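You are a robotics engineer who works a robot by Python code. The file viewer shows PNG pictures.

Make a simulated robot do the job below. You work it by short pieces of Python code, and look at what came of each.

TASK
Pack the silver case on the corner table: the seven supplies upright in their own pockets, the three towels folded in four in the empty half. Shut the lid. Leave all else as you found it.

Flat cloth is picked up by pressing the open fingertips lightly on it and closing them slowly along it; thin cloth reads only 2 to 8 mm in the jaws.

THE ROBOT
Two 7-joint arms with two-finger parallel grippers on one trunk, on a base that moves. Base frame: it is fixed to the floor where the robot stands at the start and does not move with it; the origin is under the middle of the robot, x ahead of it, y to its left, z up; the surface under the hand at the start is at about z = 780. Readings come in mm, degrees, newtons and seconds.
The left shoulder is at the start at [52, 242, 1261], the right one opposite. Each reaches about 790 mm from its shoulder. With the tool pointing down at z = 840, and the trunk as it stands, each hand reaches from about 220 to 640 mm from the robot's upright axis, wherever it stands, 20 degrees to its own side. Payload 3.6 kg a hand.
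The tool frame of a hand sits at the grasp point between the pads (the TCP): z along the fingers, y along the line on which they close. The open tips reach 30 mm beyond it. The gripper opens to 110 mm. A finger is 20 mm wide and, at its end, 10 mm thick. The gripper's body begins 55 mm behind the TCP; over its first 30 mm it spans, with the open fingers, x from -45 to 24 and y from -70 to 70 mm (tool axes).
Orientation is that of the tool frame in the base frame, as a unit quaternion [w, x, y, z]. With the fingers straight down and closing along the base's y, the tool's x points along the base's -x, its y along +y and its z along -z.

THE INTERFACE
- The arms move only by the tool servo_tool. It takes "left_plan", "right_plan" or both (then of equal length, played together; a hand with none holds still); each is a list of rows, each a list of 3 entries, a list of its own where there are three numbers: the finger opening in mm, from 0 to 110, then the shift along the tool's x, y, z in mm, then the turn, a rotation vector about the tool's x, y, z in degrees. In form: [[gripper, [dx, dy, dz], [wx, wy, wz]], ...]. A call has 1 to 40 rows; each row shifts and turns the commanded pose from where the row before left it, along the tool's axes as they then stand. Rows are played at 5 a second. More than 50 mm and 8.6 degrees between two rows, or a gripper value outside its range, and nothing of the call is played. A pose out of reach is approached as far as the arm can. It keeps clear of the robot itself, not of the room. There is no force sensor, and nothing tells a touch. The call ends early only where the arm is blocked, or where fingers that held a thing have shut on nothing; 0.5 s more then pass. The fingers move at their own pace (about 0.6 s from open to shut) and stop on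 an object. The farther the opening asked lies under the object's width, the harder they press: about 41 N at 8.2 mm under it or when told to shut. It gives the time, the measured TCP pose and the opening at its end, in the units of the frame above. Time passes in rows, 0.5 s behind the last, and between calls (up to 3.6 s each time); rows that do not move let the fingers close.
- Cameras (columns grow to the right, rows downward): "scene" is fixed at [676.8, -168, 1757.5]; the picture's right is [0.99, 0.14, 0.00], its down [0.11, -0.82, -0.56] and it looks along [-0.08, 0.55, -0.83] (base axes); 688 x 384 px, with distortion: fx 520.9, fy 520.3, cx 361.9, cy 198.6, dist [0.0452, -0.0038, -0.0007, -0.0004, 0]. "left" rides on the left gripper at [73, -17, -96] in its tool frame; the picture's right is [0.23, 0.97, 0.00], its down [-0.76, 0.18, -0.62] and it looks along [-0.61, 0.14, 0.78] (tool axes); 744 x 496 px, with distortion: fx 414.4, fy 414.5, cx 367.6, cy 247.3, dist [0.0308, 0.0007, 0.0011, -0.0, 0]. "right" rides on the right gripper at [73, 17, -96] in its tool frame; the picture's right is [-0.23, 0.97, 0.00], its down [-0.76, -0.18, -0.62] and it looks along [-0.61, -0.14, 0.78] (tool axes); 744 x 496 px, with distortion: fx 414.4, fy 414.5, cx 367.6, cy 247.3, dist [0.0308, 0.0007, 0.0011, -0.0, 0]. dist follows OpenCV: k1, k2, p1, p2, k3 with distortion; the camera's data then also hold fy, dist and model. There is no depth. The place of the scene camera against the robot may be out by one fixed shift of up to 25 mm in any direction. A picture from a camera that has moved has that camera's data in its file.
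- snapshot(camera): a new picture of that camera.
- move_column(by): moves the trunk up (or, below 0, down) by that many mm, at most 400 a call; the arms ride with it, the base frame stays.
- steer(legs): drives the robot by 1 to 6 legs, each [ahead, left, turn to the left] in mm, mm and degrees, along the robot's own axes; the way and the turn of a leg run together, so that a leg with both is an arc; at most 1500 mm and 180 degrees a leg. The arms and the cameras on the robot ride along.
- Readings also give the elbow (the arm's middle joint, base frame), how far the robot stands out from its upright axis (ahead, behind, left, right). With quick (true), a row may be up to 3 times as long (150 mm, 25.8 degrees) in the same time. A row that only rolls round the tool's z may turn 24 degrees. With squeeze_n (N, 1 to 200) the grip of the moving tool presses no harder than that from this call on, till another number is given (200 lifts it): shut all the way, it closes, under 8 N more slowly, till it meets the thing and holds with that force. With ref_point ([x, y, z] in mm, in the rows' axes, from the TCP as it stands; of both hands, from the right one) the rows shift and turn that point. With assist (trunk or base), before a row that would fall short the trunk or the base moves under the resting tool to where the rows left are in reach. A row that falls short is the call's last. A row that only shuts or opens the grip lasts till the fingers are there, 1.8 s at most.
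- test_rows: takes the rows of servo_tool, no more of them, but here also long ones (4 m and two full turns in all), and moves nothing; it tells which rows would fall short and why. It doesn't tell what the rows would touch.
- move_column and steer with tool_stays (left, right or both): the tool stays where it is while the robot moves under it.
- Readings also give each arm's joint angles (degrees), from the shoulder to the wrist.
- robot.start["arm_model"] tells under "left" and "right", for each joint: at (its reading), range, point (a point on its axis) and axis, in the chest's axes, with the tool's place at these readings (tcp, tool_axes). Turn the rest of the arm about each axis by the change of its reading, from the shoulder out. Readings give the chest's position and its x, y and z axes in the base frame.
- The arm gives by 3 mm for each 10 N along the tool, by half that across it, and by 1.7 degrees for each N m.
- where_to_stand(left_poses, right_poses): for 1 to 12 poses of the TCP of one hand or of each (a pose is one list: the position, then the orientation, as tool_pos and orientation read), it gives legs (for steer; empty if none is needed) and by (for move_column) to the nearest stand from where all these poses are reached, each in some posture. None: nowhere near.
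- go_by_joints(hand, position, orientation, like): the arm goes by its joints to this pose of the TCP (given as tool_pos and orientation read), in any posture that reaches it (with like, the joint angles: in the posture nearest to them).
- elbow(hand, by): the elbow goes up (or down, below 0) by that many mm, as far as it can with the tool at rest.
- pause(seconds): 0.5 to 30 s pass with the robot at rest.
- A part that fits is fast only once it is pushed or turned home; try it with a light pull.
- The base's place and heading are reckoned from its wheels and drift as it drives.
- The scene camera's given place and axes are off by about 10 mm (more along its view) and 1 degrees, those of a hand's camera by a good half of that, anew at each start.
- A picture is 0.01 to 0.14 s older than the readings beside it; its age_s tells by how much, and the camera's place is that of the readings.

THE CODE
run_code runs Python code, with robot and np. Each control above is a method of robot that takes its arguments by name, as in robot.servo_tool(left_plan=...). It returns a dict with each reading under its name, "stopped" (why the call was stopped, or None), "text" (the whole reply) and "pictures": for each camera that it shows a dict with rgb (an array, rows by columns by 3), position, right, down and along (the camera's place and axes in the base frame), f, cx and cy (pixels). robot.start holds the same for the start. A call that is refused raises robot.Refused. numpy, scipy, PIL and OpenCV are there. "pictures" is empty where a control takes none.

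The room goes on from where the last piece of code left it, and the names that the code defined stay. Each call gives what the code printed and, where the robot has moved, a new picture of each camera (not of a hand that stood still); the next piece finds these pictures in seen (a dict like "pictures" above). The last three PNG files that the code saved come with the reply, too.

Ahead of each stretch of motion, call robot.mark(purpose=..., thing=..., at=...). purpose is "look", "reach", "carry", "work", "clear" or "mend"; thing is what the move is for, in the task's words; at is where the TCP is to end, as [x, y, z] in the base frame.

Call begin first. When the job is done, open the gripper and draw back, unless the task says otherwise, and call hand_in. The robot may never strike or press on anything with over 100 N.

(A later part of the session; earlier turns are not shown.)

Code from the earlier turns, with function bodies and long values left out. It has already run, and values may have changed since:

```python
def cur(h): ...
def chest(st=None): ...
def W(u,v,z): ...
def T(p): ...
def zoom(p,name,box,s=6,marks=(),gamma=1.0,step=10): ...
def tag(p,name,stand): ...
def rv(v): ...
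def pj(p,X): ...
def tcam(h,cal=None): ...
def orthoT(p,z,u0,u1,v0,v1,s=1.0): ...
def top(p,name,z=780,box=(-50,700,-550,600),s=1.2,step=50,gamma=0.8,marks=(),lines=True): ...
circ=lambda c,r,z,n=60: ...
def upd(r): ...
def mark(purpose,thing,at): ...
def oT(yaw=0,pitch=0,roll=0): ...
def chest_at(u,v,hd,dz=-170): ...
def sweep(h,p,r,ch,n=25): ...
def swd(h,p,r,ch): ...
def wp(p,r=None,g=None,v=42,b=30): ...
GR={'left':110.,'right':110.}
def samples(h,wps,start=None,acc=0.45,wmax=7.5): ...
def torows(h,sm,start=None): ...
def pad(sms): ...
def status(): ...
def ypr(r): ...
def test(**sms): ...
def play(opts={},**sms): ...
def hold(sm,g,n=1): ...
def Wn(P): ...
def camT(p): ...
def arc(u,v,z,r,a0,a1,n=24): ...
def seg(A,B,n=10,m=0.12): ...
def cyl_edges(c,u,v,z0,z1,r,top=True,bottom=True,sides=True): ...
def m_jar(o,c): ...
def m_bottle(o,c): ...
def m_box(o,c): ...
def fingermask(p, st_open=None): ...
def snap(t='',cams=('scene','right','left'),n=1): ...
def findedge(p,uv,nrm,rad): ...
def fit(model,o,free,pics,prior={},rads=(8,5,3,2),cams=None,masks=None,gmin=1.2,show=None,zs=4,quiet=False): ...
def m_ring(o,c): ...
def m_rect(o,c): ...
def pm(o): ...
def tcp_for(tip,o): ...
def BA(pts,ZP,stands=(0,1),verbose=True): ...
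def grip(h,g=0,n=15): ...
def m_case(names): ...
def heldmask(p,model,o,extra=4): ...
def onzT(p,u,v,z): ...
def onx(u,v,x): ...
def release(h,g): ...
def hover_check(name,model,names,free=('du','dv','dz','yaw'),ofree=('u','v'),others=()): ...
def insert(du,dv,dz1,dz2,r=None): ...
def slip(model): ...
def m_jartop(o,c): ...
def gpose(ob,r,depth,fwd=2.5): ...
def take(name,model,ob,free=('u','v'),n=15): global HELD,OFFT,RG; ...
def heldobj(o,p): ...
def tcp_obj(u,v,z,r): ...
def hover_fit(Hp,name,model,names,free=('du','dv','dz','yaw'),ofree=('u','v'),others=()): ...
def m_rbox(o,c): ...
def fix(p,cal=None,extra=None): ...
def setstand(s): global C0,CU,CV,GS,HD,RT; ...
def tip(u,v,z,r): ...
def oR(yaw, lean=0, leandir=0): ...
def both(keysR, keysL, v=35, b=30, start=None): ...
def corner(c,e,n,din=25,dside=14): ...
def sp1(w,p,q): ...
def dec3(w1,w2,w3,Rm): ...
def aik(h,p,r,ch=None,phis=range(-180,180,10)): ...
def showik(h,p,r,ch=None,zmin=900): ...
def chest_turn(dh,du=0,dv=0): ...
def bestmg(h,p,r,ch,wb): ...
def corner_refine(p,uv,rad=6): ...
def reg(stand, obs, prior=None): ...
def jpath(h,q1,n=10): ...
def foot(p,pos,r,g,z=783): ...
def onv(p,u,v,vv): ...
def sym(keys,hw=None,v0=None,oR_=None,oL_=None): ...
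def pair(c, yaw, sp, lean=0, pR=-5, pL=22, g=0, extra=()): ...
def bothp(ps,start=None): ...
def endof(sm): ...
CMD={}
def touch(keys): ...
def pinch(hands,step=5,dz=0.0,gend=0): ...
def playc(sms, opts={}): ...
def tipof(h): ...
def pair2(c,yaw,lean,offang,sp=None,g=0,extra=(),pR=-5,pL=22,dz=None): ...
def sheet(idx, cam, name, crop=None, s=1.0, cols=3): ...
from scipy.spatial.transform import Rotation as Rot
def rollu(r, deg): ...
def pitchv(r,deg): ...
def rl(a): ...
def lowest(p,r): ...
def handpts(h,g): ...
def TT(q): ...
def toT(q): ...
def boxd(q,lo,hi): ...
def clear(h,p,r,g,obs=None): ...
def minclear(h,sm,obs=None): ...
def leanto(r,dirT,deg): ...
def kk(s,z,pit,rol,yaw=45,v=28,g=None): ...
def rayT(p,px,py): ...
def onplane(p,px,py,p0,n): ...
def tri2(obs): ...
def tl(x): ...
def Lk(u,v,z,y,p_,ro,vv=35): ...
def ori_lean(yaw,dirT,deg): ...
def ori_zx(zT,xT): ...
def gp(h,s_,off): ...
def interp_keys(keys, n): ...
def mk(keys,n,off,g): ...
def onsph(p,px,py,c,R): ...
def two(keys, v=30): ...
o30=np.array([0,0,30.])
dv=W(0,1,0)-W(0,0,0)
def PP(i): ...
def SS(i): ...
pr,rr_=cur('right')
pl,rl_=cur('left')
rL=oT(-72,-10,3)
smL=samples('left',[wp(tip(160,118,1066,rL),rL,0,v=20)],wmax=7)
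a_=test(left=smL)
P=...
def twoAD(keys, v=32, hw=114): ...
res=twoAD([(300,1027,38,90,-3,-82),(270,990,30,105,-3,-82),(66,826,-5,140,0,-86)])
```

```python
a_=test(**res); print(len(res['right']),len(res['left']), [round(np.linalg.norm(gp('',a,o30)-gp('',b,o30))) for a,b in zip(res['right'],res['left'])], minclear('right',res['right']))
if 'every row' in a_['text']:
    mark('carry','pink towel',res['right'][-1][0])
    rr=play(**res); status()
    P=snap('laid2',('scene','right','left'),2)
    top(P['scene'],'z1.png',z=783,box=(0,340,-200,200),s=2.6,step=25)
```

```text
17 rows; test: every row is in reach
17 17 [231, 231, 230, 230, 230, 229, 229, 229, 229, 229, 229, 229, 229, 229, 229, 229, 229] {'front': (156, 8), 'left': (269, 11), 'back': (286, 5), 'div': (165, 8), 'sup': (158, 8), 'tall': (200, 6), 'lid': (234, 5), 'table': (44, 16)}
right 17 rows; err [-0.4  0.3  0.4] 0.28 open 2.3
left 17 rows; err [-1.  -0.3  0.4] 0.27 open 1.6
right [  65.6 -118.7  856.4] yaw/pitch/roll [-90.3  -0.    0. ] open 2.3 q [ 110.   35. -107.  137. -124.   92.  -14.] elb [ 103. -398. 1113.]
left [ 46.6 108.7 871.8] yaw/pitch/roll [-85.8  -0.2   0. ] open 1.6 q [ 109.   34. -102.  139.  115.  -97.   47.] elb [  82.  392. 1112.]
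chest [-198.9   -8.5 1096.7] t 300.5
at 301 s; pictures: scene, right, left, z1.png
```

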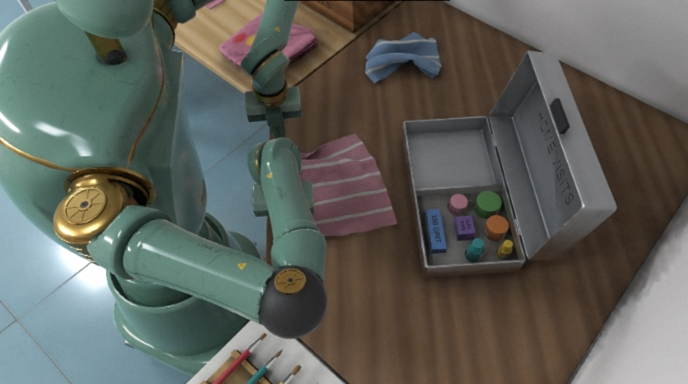

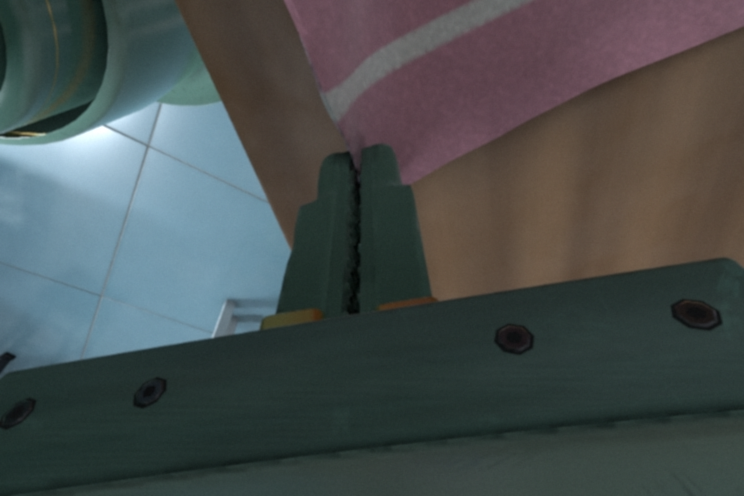

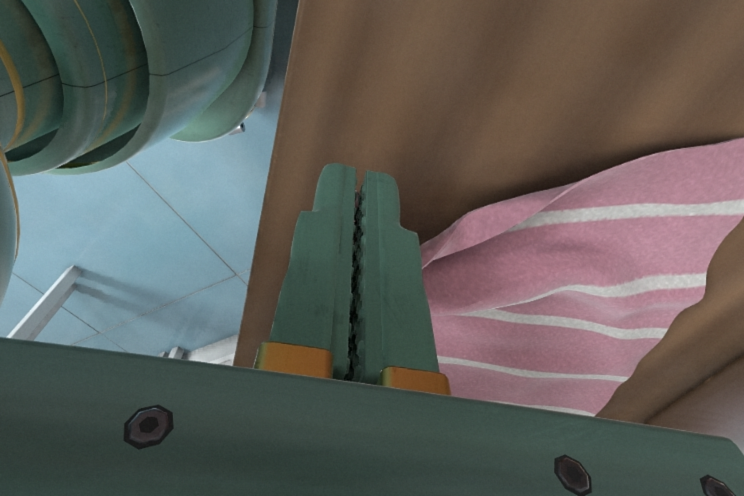

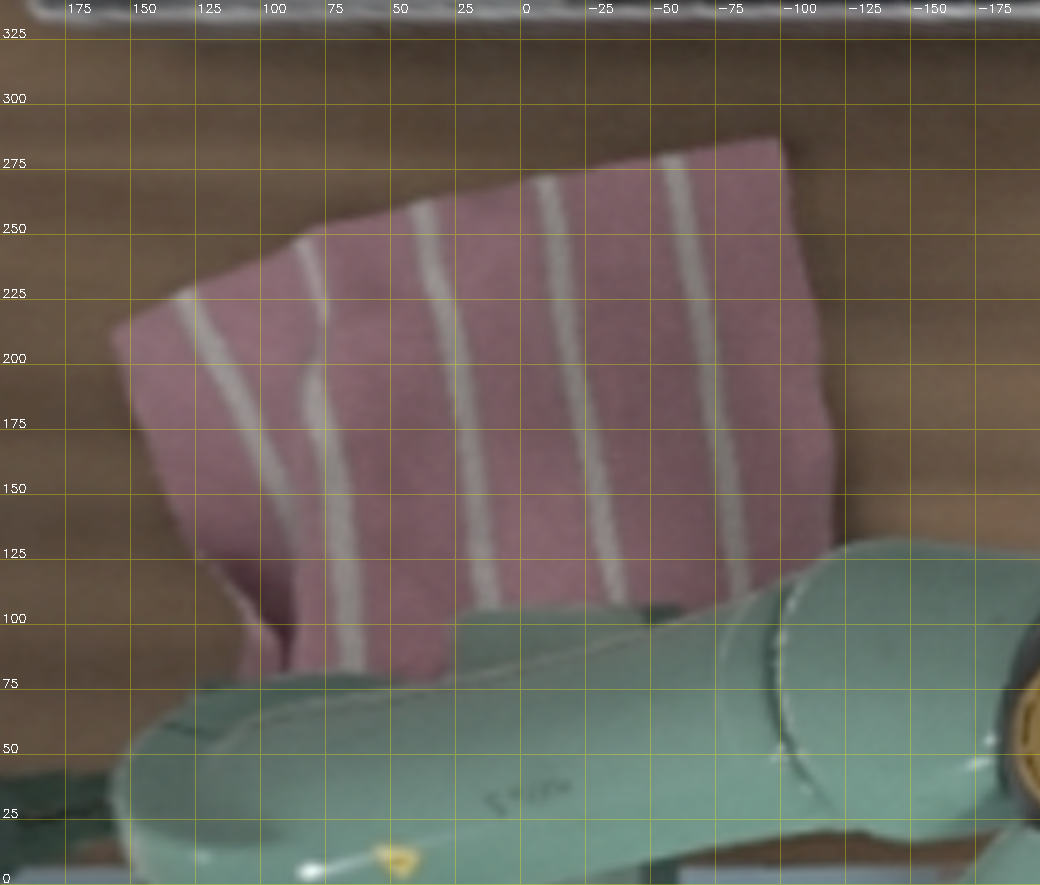

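```python
pr,rr_=cur('right'); pl,rl_=cur('left')
rRp=oT(-82,0,0); rLp=oT(-64,0,0)
smR=[(pr,rr_,18.),(pr,rr_,36.)]+samples('right',[wp(tip(80,-120,872,oT(-90,0,0)),oT(-90,0,0),36,v=30),wp(tip(225,-97,862,rRp),rRp,36,v=42),wp(tip(259,-90,822,rRp),rRp,36,v=30)],start=(pr,rr_,36.))
smL=[(pl,rl_,18.),(pl,rl_,36.)]+samples('left',[wp(tip(62,116,888,oT(-84,0,0)),oT(-84,0,0),36,v=30),wp(tip(165,130,868,rLp),rLp,36,v=35),wp(tip(196,133,822,rLp),rLp,36,v=28)],start=(pl,rl_,36.))
a_=test(right=smR);b_=test(left=smL)
if 'every row' in a_['text'] and 'every row' in b_['text']:
    mark('reach','pink towel',smR[-1][0])
    rr=play(right=smR,left=smL); GR['left']=GR['right']=36; status()
    P=snap('pre_far',('scene','right','left'),2)
    top(P['right'],'z1.png',z=783,box=(200,310,-150,-40),s=7,step=10)
    top(P['left'],'z2.png',z=783,box=(140,260,70,190),s=7,step=10)
```

```text
11 rows; test: every row is in reach
10 rows; test: every row is in reach
right 11 rows; err [-0.7  0.9 -1.1] 0.41 open 36.3
left 11 rows; err [ 0.6  0.1 -0.8] 0.03 open 35.9
right [258.3 -89.1 850.9] yaw/pitch/roll [-81.6  -0.   -0.2] open 36.3 q [ 110.   23. -107.   91. -111.   90.  -56.] elb [ 129. -337. 1113.]
left [196.6 133.1 851.2] yaw/pitch/roll [-64.  -0.   0.] open 35.9 q [ 106.   34. -102.  108.  117.  -95.   36.] elb [  82.  392. 1097.]
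chest [-198.8   -8.5 1096.7] t 303.4
at 303 s; pictures: scene, right, left, z1.png, z2.png
```

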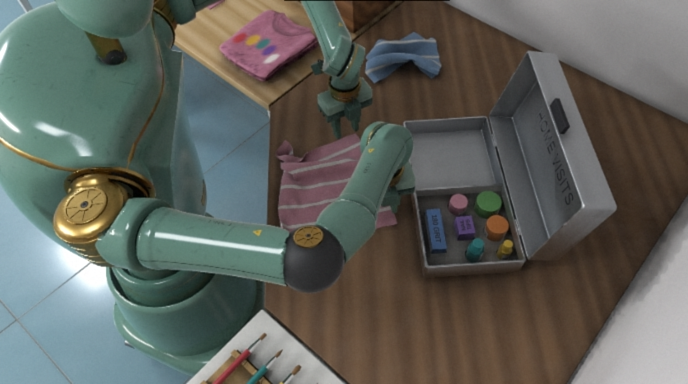

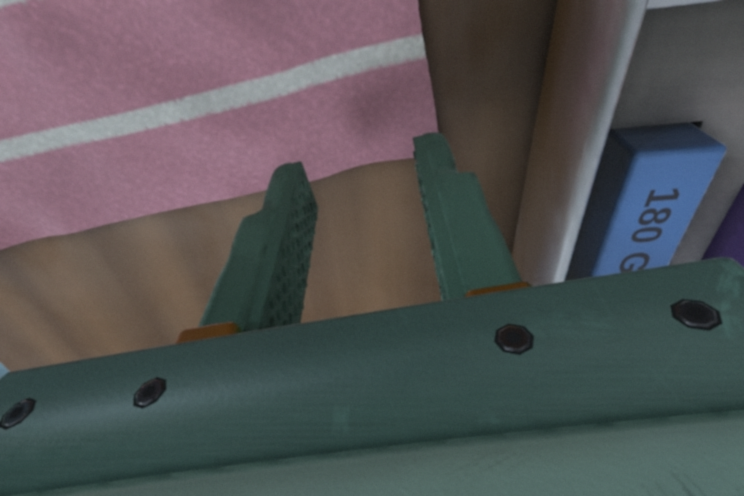

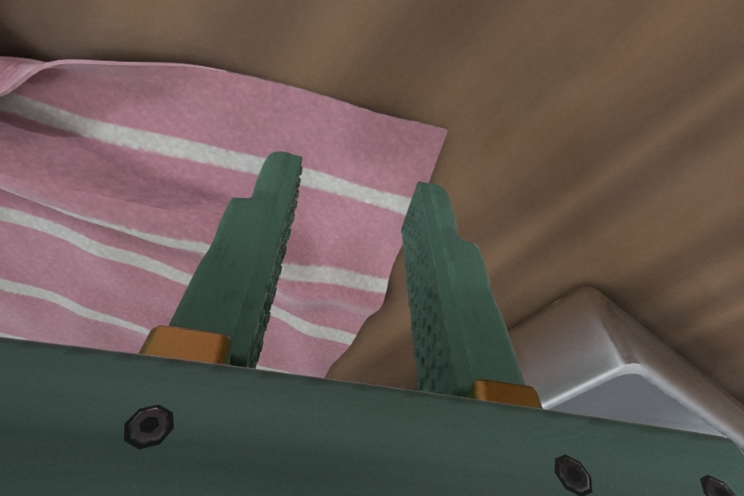

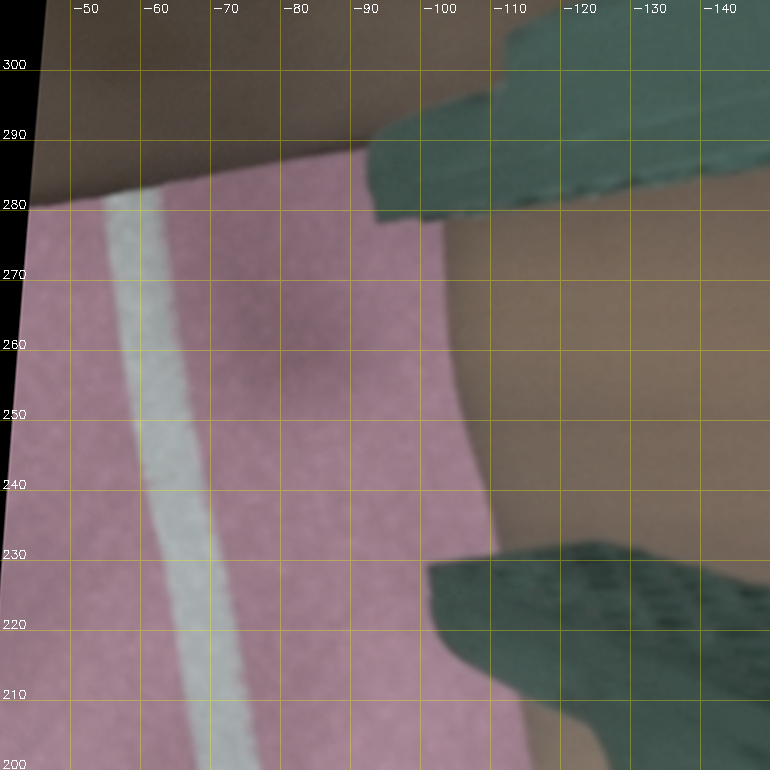

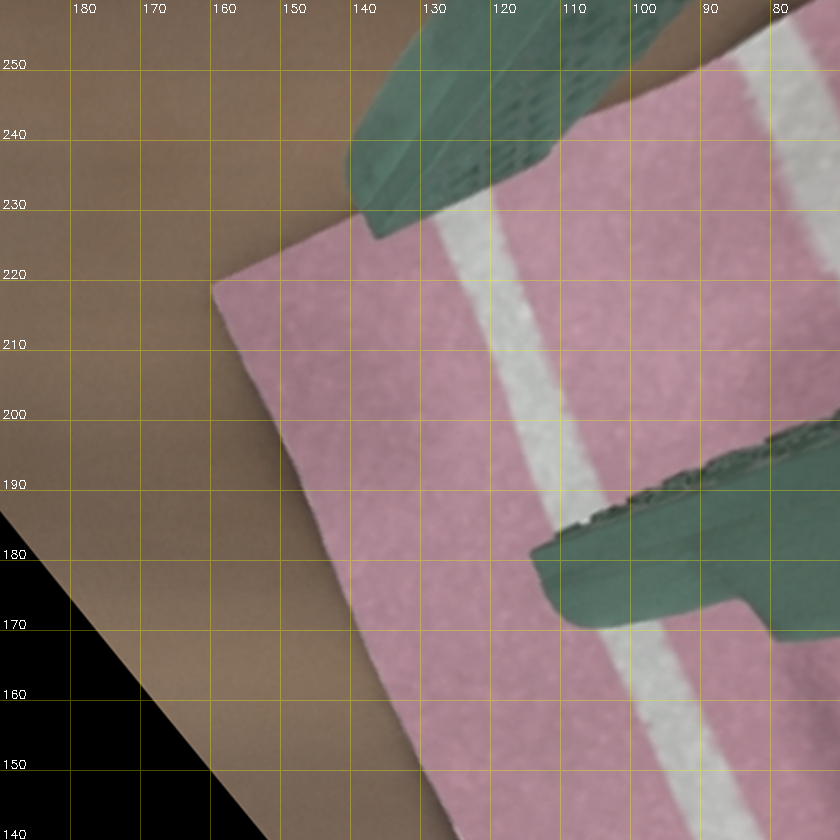

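```python
mark('reach','pink towel',tip(263.5,-92,781,rRp))
touch({'right':((263.5,-91.5,780.5),oT(-81,0,0),36),'left':((203,137,781),oT(-64,0,0),36)})
pinch(['right','left']); status()
```

```text
right 6 rows; err [0.2 0.1 2.2] 0.26 open 36.3
left 6 rows; err [-0.2 -0.6  3.4] 0.21 open 35.9
{'right': (2.3, array([263.3, -91.8, 812.6])), 'left': (2.3, array([202.6, 135.9, 814.4]))}
right [263.3 -91.8 812.6] yaw/pitch/roll [-81.2   0.1   0.2] open 2.3 q [ 105.   22. -109.   88. -113.   86.  -56.] elb [ 130. -334. 1090.]
left [202.6 135.9 814.4] yaw/pitch/roll [-63.9   0.1   0.1] open 2.3 q [ 101.   33. -103.  105.  111.  -92.   34.] elb [  82.  390. 1073.]
chest [-199.9   -8.6 1096.8] t 313.0
at 313 s; pictures: scene, right, left
```

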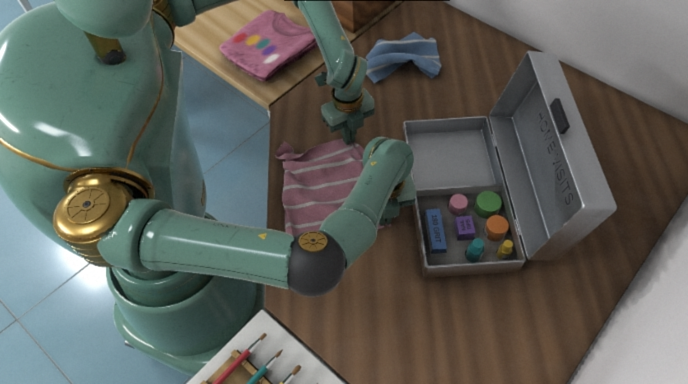

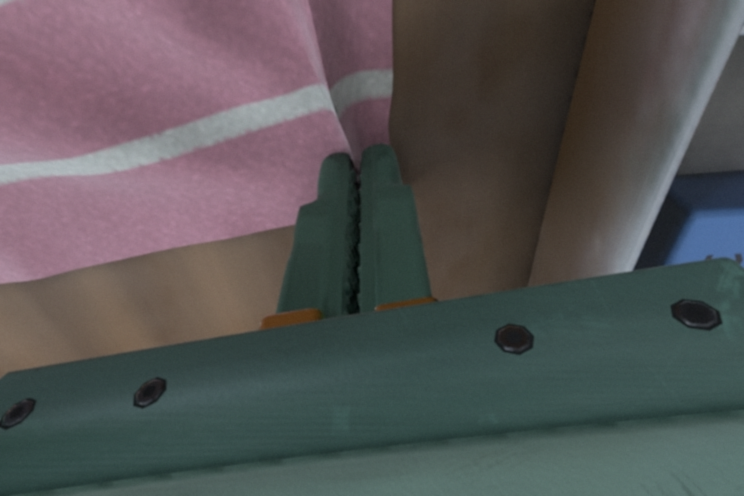

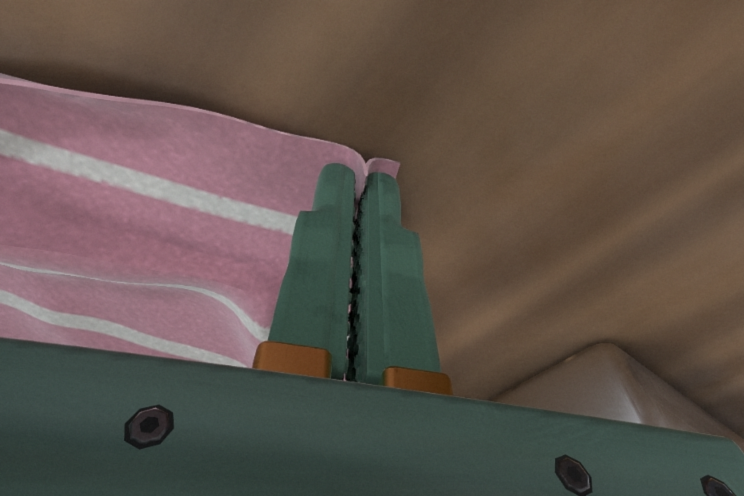

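```python
for i in (63,64,66):
    s_=SS(i)
    for h in('right','left'):
        q=s_[h+'_orientation']; r=Rot.from_quat([q[1],q[2],q[3],q[0]]); p=np.array(s_[h+'_tool_pos'])
        print(i,h,np.round(toT(p+r.apply([0,0,30]))[0]),np.round(ypr(r)),np.round(s_[h+'_joint angles']))
ch=chest()
def oc(h,tilt,yaw=-90,lean=None):
    if lean is None: lean=-5 if h=='right' else 22
    return leanto(oT(yaw,lean,0),[-1,0,0],tilt)
for nm,u,z in [('F hang',505,1020),('F mid',345,865),('F end',452,795),('B hang',345,1020),('B mid',505,865),('B end',400,795)]:
    for tilt in(0,15,30,45):
        o=[]
        for h,v in(('right',-4),('left',102)):
            r=oc(h,tilt); p=tip(u,v,z,r); c=clear(h,p,r,4); k=min(c,key=c.get)
            c.pop('table'); k=min(c,key=c.get)
            o.append(f"{h} d={float(np.ravel(swd(h,p,r,ch))[0]):.0f} {k}:{c[k]:.0f}")
        print(nm,tilt,o)
```

```text
63 right [268.  -3. 920.] [-4. -5.  0.] [ 112.    4. -112.   65.  -94.   94. -147.]
63 left [176.   6. 942.] [-4. 22.  0.] [ 111.   15. -101.  114.  103.  -97.  126.]
64 right [504.   2. 896.] [-90.  -5.  45.] [ 107.   -0. -108.   48. -129.   57.  -41.]
64 left [492.  93. 913.] [-90.  22.  45.] [ 88.  20. -66.  64.  78. -60. -44.]
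66 right [405.   3. 808.] [-90.  -5.  23.] [ 104.    4. -109.   60. -118.   68.  -45.]
66 left [392.  94. 812.] [-90.  22.  23.] [ 81.  25. -69.  75.  90. -74. -31.]
F hang 0 ['right d=730 lid:59', 'left d=708 lid:56']
F hang 15 ['right d=676 lid:60', 'left d=655 lid:58']
F hang 30 ['right d=623 lid:62', 'left d=603 lid:60']
F hang 45 ['right d=576 lid:64', 'left d=557 lid:61']
F mid 0 ['right d=565 front:35', 'left d=537 front:32']
F mid 15 ['right d=514 front:32', 'left d=485 front:29']
F mid 30 ['right d=468 front:29', 'left d=438 front:27']
F mid 45 ['right d=434 front:27', 'left d=402 front:26']
F end 0 ['right d=669 lid:17', 'left d=650 left:11']
F end 15 ['right d=617 div:22', 'left d=599 left:11']
F end 30 ['right d=573 sup:-0', 'left d=555 left:5']
F end 45 ['right d=541 sup:-6', 'left d=522 front:-2']
B hang 0 ['right d=584 lid:182', 'left d=552 lid:178']
B hang 15 ['right d=532 front:187', 'left d=500 front:184']
B hang 30 ['right d=481 front:184', 'left d=447 front:182']
B hang 45 ['right d=436 front:182', 'left d=400 front:180']
B mid 0 ['right d=715 lid:-16', 'left d=696 lid:-15']
B mid 15 ['right d=661 lid:10', 'left d=644 lid:9']
B mid 30 ['right d=613 lid:21', 'left d=596 lid:19']
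B mid 45 ['right d=574 lid:24', 'left d=558 lid:21']
B end 0 ['right d=621 div:22', 'left d=599 left:11']
B end 15 ['right d=570 div:22', 'left d=548 left:11']
B end 30 ['right d=527 front:16', 'left d=504 left:5']
B end 45 ['right d=496 front:3', 'left d=473 left:-0']
at 313 s; pictures: none, as the robot has not moved
```

```python
def twoS(keys,v=34,hw=119):
    wR=[];wL=[]
    for k in keys:
        u,z,vc=k[:3]; ro=k[3] if len(k)>3 else 0; vv=k[4] if len(k)>4 else v; r=oT(-90,0,ro)
        wR.append(((u,vc-hw,z),r,0,vv)); wL.append(((u,vc+hw,z+0.7),r,0,vv))
    return wR,wL
wR,wL=twoS([(292,1035,30)])
res=both([((262,-91,880),oT(-84,0,0),0,38)]+wR,[((222,141,880),oT(-74,0,0),0,38)]+wL)
print([round(np.linalg.norm(gp('',a,o30)-gp('',b,o30))) for a,b in zip(res['right'],res['left'])])
a_=test(**res)
if 'every row' in a_['text']:
    mark('work','pink towel',res['right'][-1][0])
    rr=play(**res); status()
    P=snap('hang_bc',('scene','right','left'),1)
```

```text
[236, 235, 235, 235, 235, 235, 236, 236, 237, 238, 238]
11 rows; test: every row is in reach
right 11 rows; err [ 0.9  0.2 -1.6] 0.21 open 2.3
left 11 rows; err [ 1.5 -0.1 -3.8] 0.37 open 2.3
right [ 292.9  -88.8 1063.4] yaw/pitch/roll [-89.9  -0.2   0. ] open 2.3 q [ 132.   18. -105.   73. -100.  113.  -73.] elb [ 105. -308. 1228.]
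left [ 293.5  148.9 1061.9] yaw/pitch/roll [-90.4   0.1  -0.1] open 2.3 q [ 124.   24.  -94.   74.  150. -124.    2.] elb [  87.  344. 1195.]
chest [-198.5   -8.7 1096.4] t 315.8
at 316 s; pictures: scene, right, left
```

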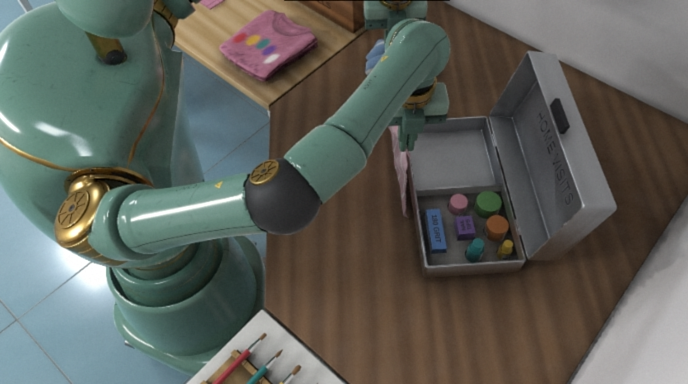

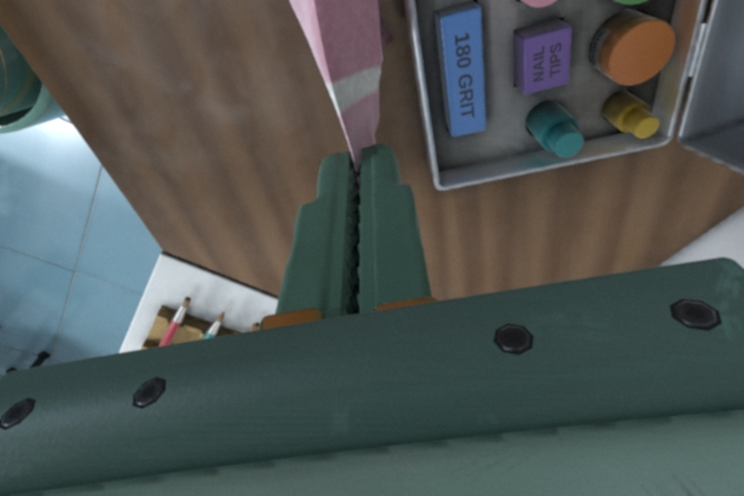

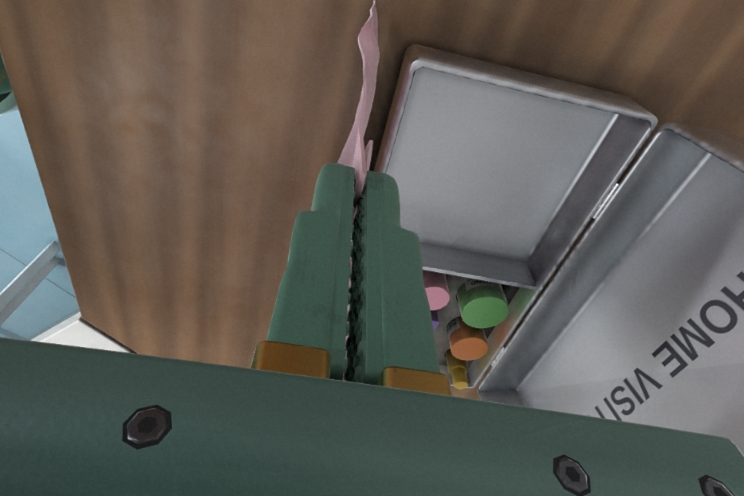

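```python
res=both(*twoS([(268,995,30),(66,830,30)]))
a_=test(**res)
if 'every row' in a_['text']:
    mark('work','pink towel',res['right'][-1][0])
    rr=play(**res); status()
    P=snap('laid3',('scene','right','left'),2)
    top(P['scene'],'z1.png',z=783,box=(0,340,-170,230),s=2.6,step=25)
```

```text
12 rows; test: every row is in reach
right 12 rows; err [-0.5 -0.4  0.7] 0.43 open 2.3
left 12 rows; err [-1.1 -0.4  0.3] 0.39 open 2.3
right [ 65.5 -89.4 860.7] yaw/pitch/roll [-90.3  -0.   -0.3] open 2.3 q [ 110.   29. -106.  134. -121.   92.  -11.] elb [ 118. -367. 1118.]
left [ 64.9 148.6 861. ] yaw/pitch/roll [-89.7  -0.2   0.1] open 2.3 q [ 106.   43. -102.  138.  113.  -98.   34.] elb [  53.  434. 1097.]
chest [-198.7   -8.6 1096.5] t 322.2
at 322 s; pictures: scene, right, left, z1.png
```

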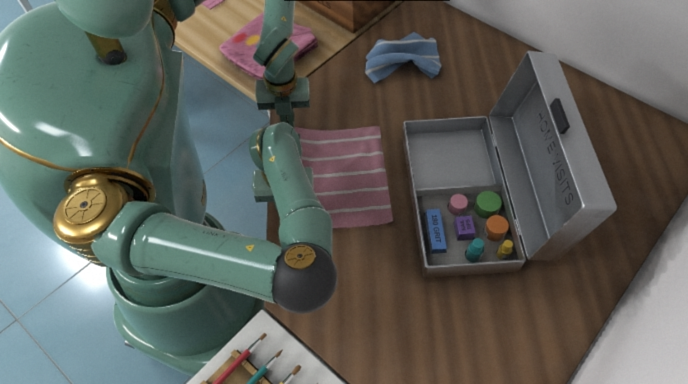

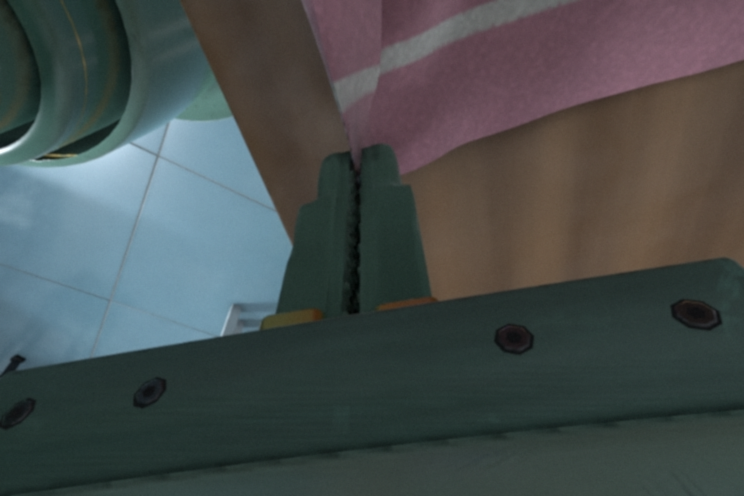

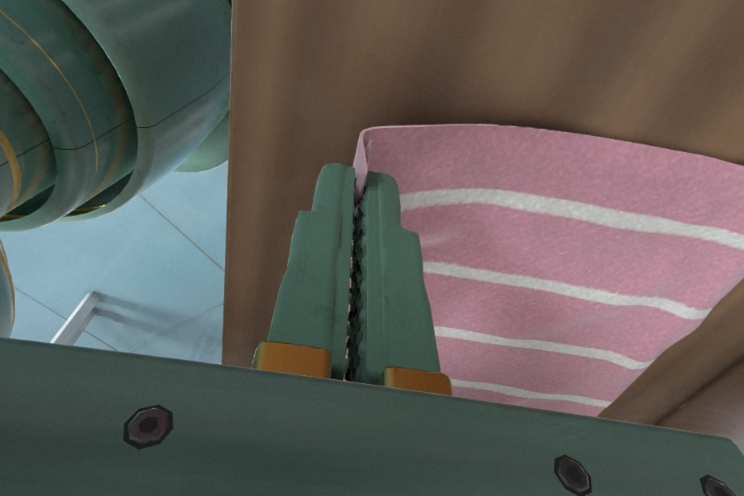

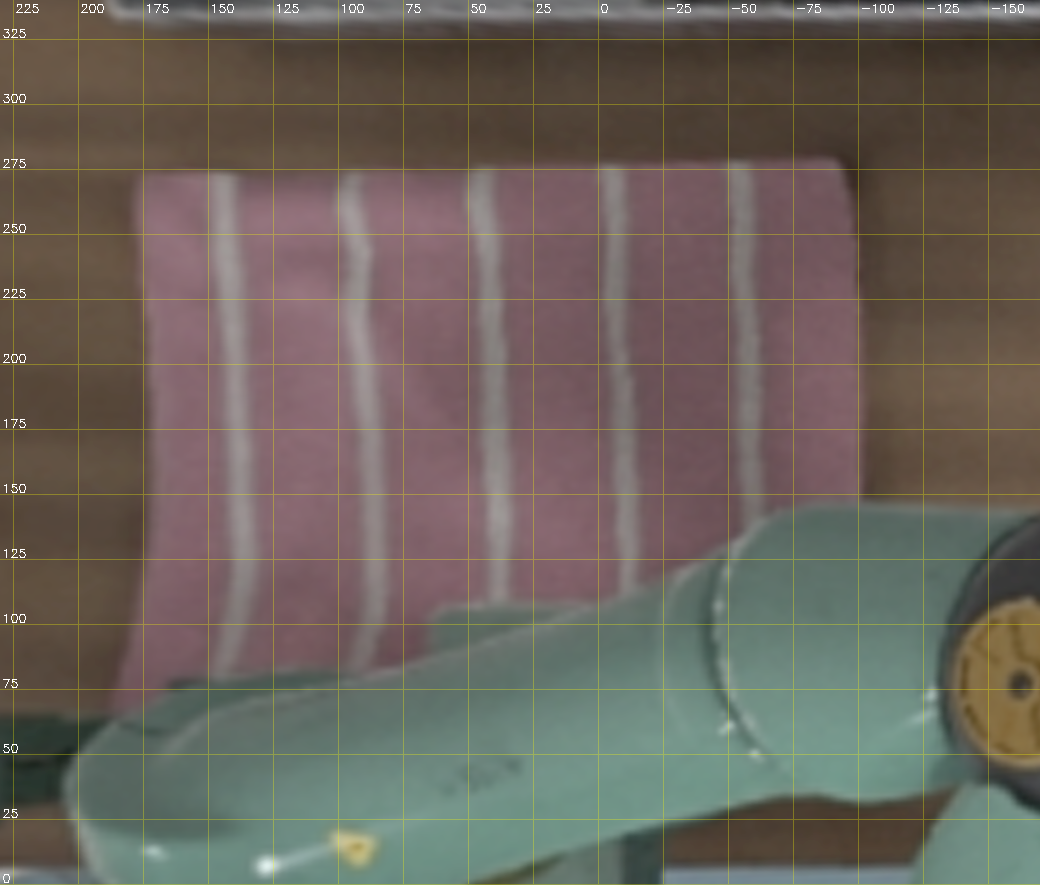

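```python
def foldkeys(uR,uL,vR,vL,um=145,zt=791):
    r=oT(-90,0,0); out=[]
    for ue,ve,dz in((uR,vR,0),(uL,vL,0.7)):
        out.append([((um+(ue-236)*0.5,ve,862+dz),r,0,32),((ue-8,ve,813+dz),r,0,28),((ue,ve,zt+dz),r,0,12)])
    return out
wR,wL=foldkeys(237,232,-80,158)
res=both(wR,wL)
for h in res:
    p,r,g=res[h][-1]; res[h]=res[h]+[(p,r,12.),(p,r,24.),(p,r,38.)]
a_=test(**res)
if 'every row' in a_['text']:
    mark('work','pink towel',res['right'][-1][0])
    rr=play(**res); GR['left']=GR['right']=38; status()
    P=snap('fold1_open',('scene','right','left'),2)
```

```text
13 rows; test: every row is in reach
right 13 rows; err [ 0.2  0.6 -0.2] 0.31 open 38.2
left 13 rows; err [ 0.1  0.4 -1.1] 0.36 open 38.2
right [237.2 -79.4 820.8] yaw/pitch/roll [-89.7  -0.1  -0.1] open 38.2 q [ 107.   23. -108.   95. -114.   86.  -42.] elb [ 130. -335. 1097.]
left [232.1 158.4 820.6] yaw/pitch/roll [-90.   -0.2  -0.3] open 38.2 q [ 97.  35. -96.  99. 113. -98.   3.] elb [  77.  397. 1058.]
chest [-198.6   -8.6 1096.2] t 330.0
at 330 s; pictures: scene, right, left
```

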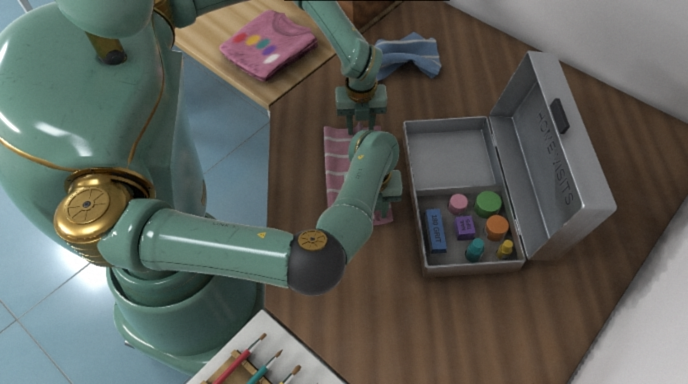

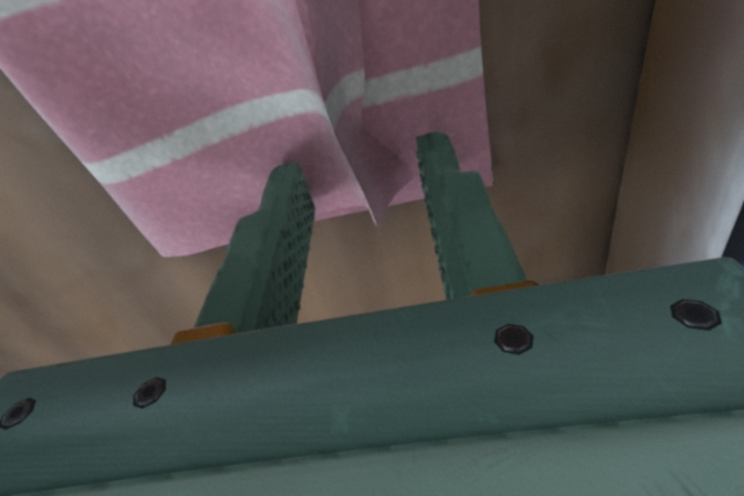

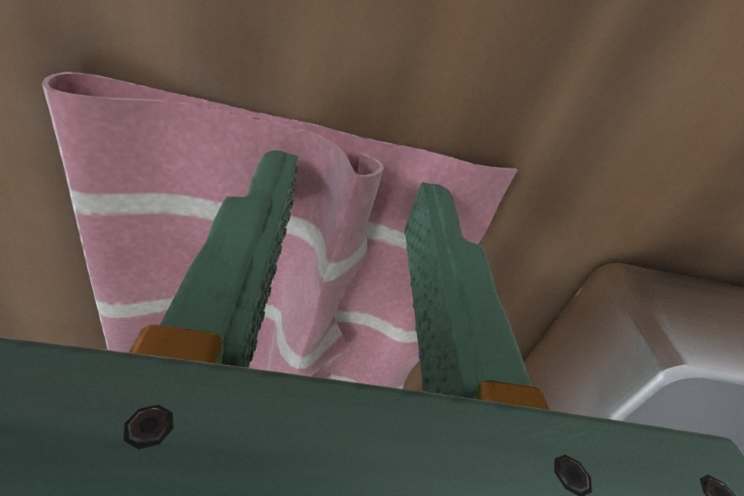

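```python
pr,rr_=cur('right'); pl,rl_=cur('left')
du=W(1,0,0)-W(0,0,0); dz=np.array([0,0,1.])
r90=oT(-90,0,0)
def seq(u,v,zo):
    S_=[]
    for uu,zz,g in [(u,791,22),(u,791,8),(u,791,0),(u,791,0),(u+8,806,0),(u+18,812,0),(u+18,803,0),(u+12,796,0),(u+6,790,0),(u,784.5,0),(u,782.3,0)]:
        S_.append((tip(uu,v,zz+zo,r90),r90,float(g)))
    return S_
res={'right':seq(237,-80,0),'left':seq(232,158,0.8)}
a_=test(**res)
if 'every row' in a_['text']:
    mark('mend','pink towel',res['right'][-1][0])
    rr=play(**res); GR['left']=GR['right']=0
    for h in res: CMD[h]=res[h][-1]
    status()
    P=snap('fold1_pressed',('right','left'),2)
    zoom(P['left'],'z2.png',(240,80,500,280),s=4,gamma=0.9,step=20)
    zoom(P['right'],'z1.png',(240,40,500,240),s=4,gamma=0.8,step=20)
    print({h:(type(CMD[h]),len(CMD[h])) for h in CMD})
```

```text
11 rows; test: every row is in reach
right 11 rows; err [0.  0.  3.1] 0.79 open 2.3
left 11 rows; err [ 1.4 -0.5  6.4] 0.7 open 2.7
right [237.  -80.  815.4] yaw/pitch/roll [-90.3  -0.    0.7] open 2.3 q [ 106.   23. -109.   95. -115.   85.  -41.] elb [ 130. -336. 1094.]
left [233.4 157.5 819.5] yaw/pitch/roll [-90.    0.5   0.5] open 2.7 q [ 96.  35. -95.  99. 112. -97.   2.] elb [  76.  399. 1055.]
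chest [-199.6   -8.7 1096.8] t 337.4
{'right': (<class 'tuple'>, 3), 'left': (<class 'tuple'>, 3)}
at 338 s; pictures: scene, right, left, z2.png, z1.png
```

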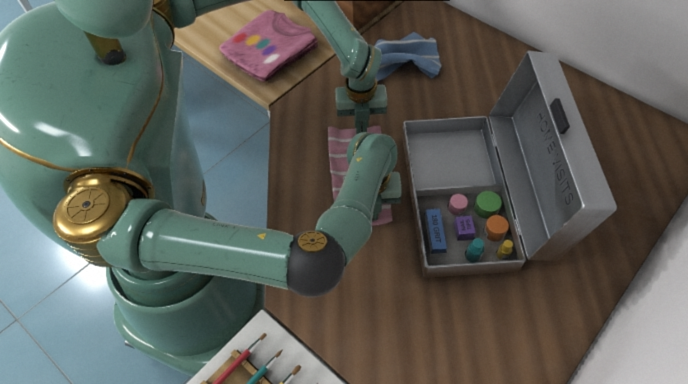

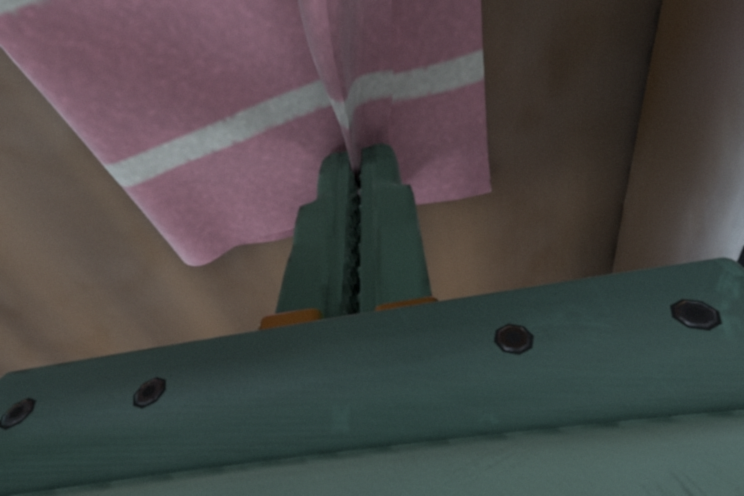

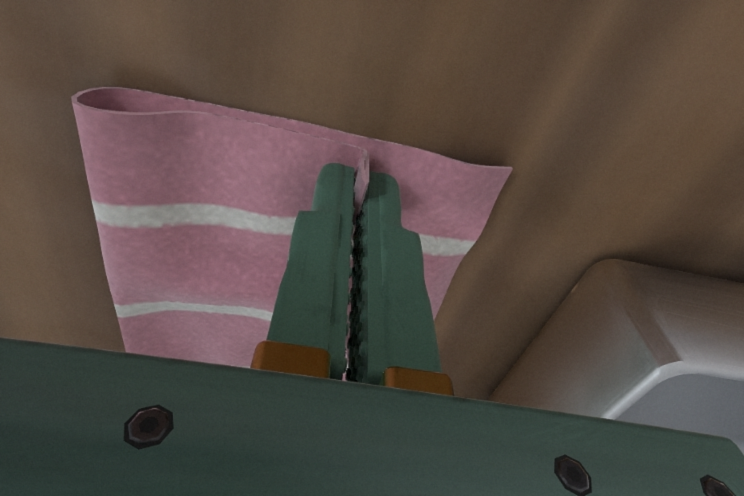

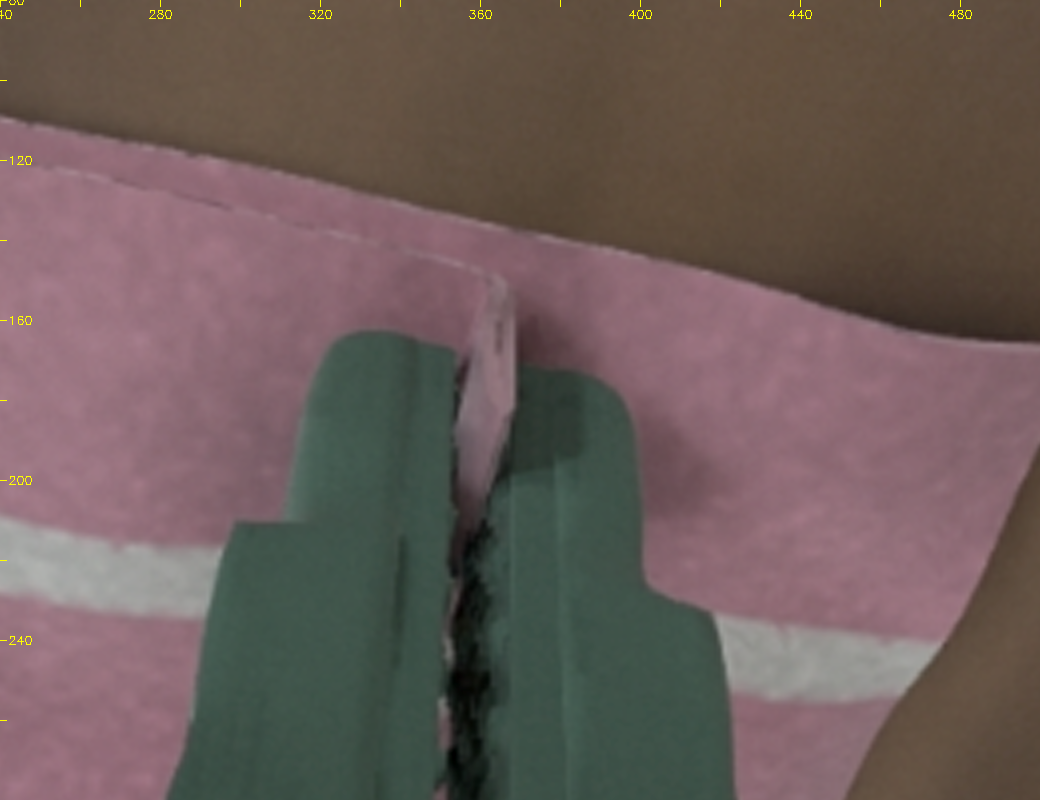

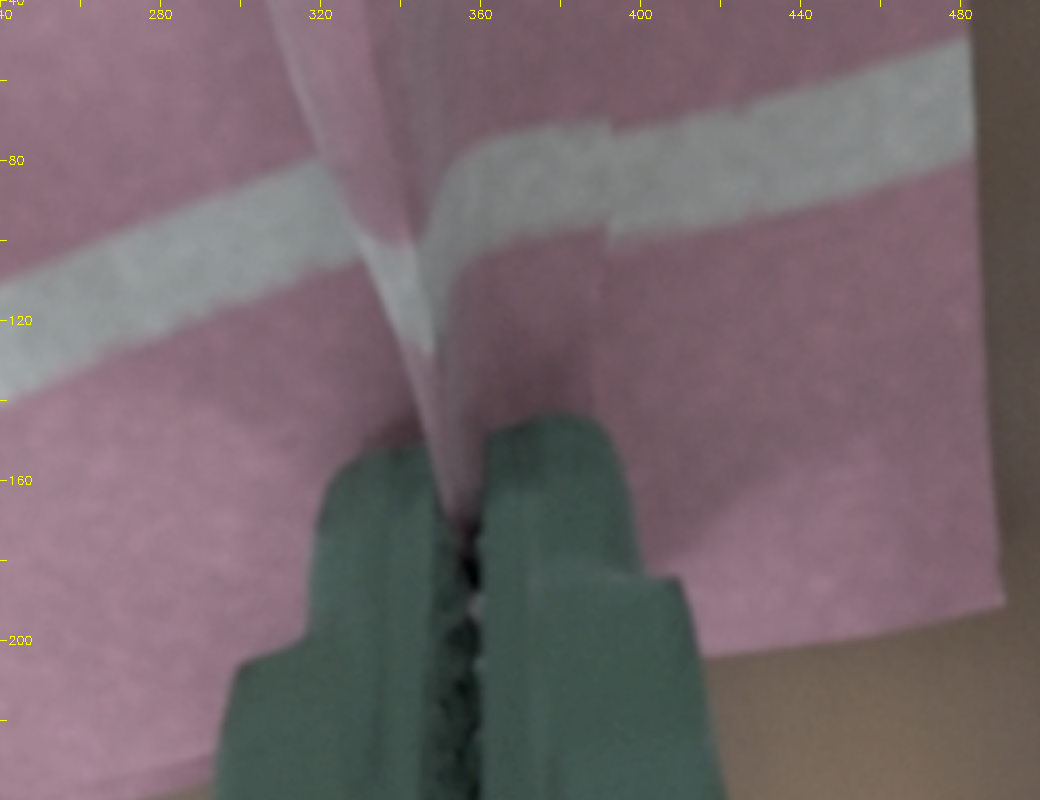

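```python
R_=[(tip(237+(g-2)/2,-80,782.8,r90),r90,float(g)) for g in (12,16,20,24,28,32,36,39)]
L_=[(tip(u,158,z,r90),r90,0.) for u,z in [(234,803),(252,806),(256,795),(250,792.5),(243,792),(236,791),(232,787),(232,784)]]
R_=[(tip(237,-80,782.8,r90),r90,0.)]*0+R_
res={'right':R_,'left':L_}
rr=playc(res)
for h in res: CMD[h]=res[h][-1]
GR['right']=39
status()
P=snap('fold1_spread',('right','left'),2)
zoom(P['left'],'z2.png',(240,80,500,280),s=4,gamma=0.9,step=20)
```

```text
right 8 rows; err [-0.9 -0.7  1. ] 0.31 open 39.0
left 8 rows; err [ 1.1 -0.6  5.6] 0.57 open 2.7
right [254.6 -80.7 813.8] yaw/pitch/roll [-90.3   0.1  -0.1] open 39.0 q [ 106.   21. -108.   90. -113.   86.  -45.] elb [ 132. -326. 1092.]
left [233.1 157.4 819.6] yaw/pitch/roll [-90.    0.4   0.4] open 2.7 q [ 96.  35. -95.  99. 112. -97.   2.] elb [  76.  398. 1055.]
chest [-199.4   -8.7 1096.6] t 339.4
at 340 s; pictures: scene, right, z2.png
```

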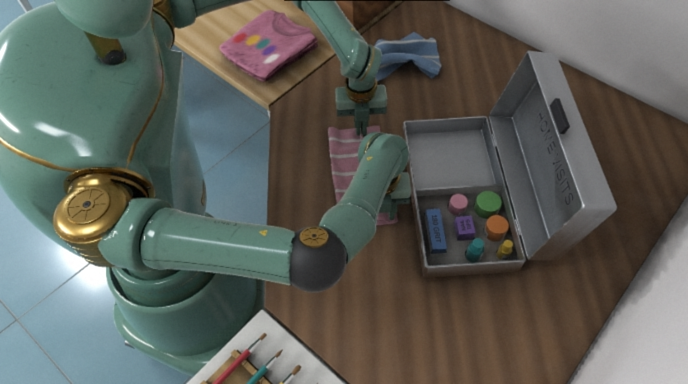

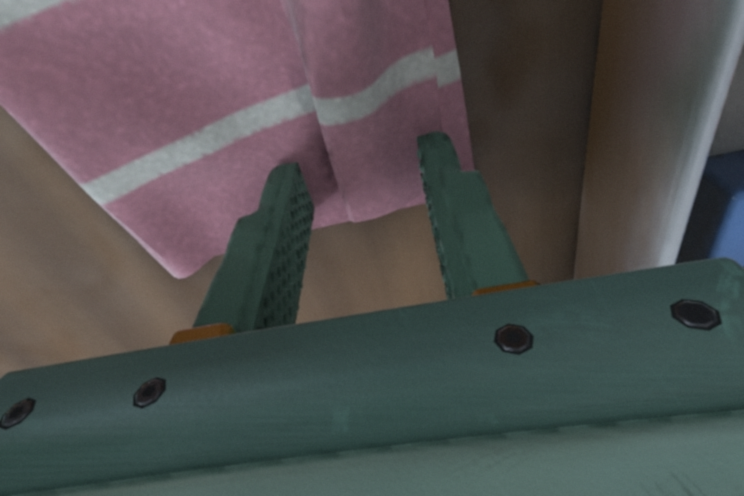

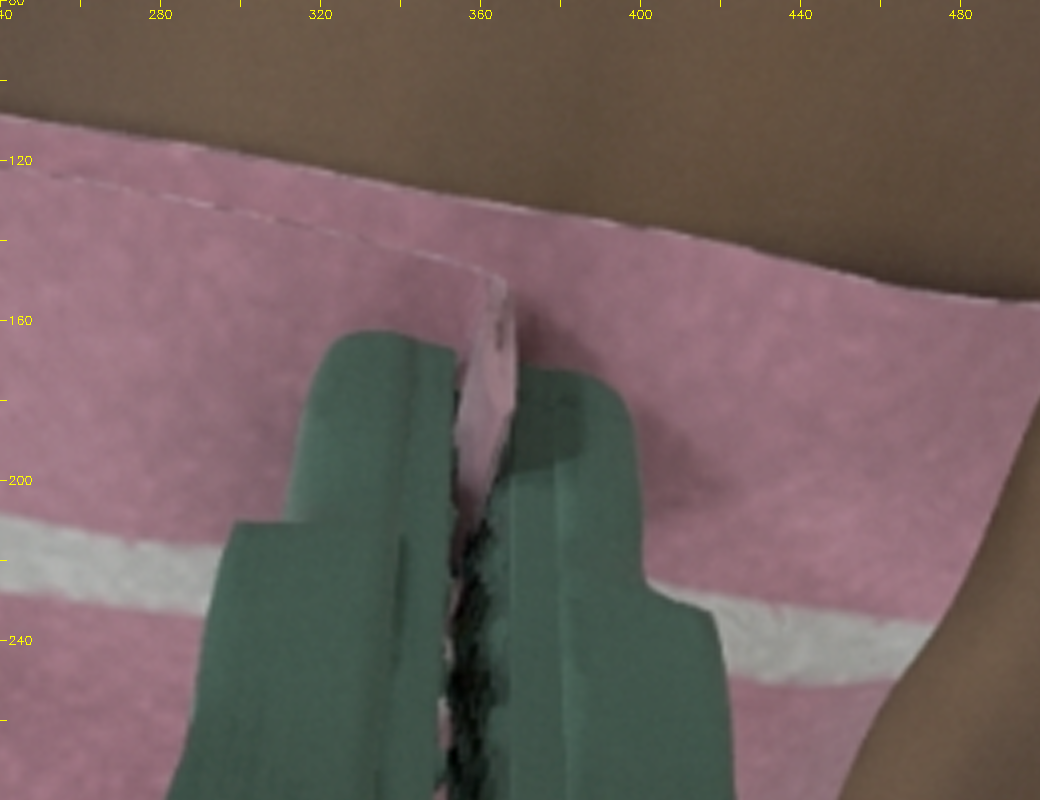

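```python
R_=[(tip(254.6,-80,z,r90),r90,39.) for z in (790,805,825,840)]
L_=[(tip(234,158,792,r90),r90,12.),(tip(238,158,795,r90),r90,28.),(tip(240,162,810,r90),r90,44.),(tip(240,168,832,r90),r90,44.)]
mark('clear','pink towel',L_[-1][0])
rr=playc({'right':R_,'left':L_}); GR['left']=44
status()
P=snap('fold1_look',('scene','right','left'),3)
zoom(P['left'],'z2.png',(200,40,520,340),s=4,gamma=0.9,step=20)
```

```text
right 4 rows; err [ 0.3  0.1 -0.1] 0.31 open 39.0
left 4 rows; err [0.1 0.1 0.9] 0.49 open 43.7
right [254.9 -79.9 869.9] yaw/pitch/roll [-90.3   0.1  -0.1] open 39.0 q [ 112.   22. -107.   92. -110.   91.  -47.] elb [ 129. -332. 1126.]
left [240.1 168.1 862.9] yaw/pitch/roll [-90.    0.5  -0. ] open 43.7 q [ 102.   37.  -94.   99.  119. -102.    2.] elb [  73.  405. 1080.]
chest [-198.6   -8.5 1096.4] t 340.8
at 341 s; pictures: scene, right, left, z2.png
```

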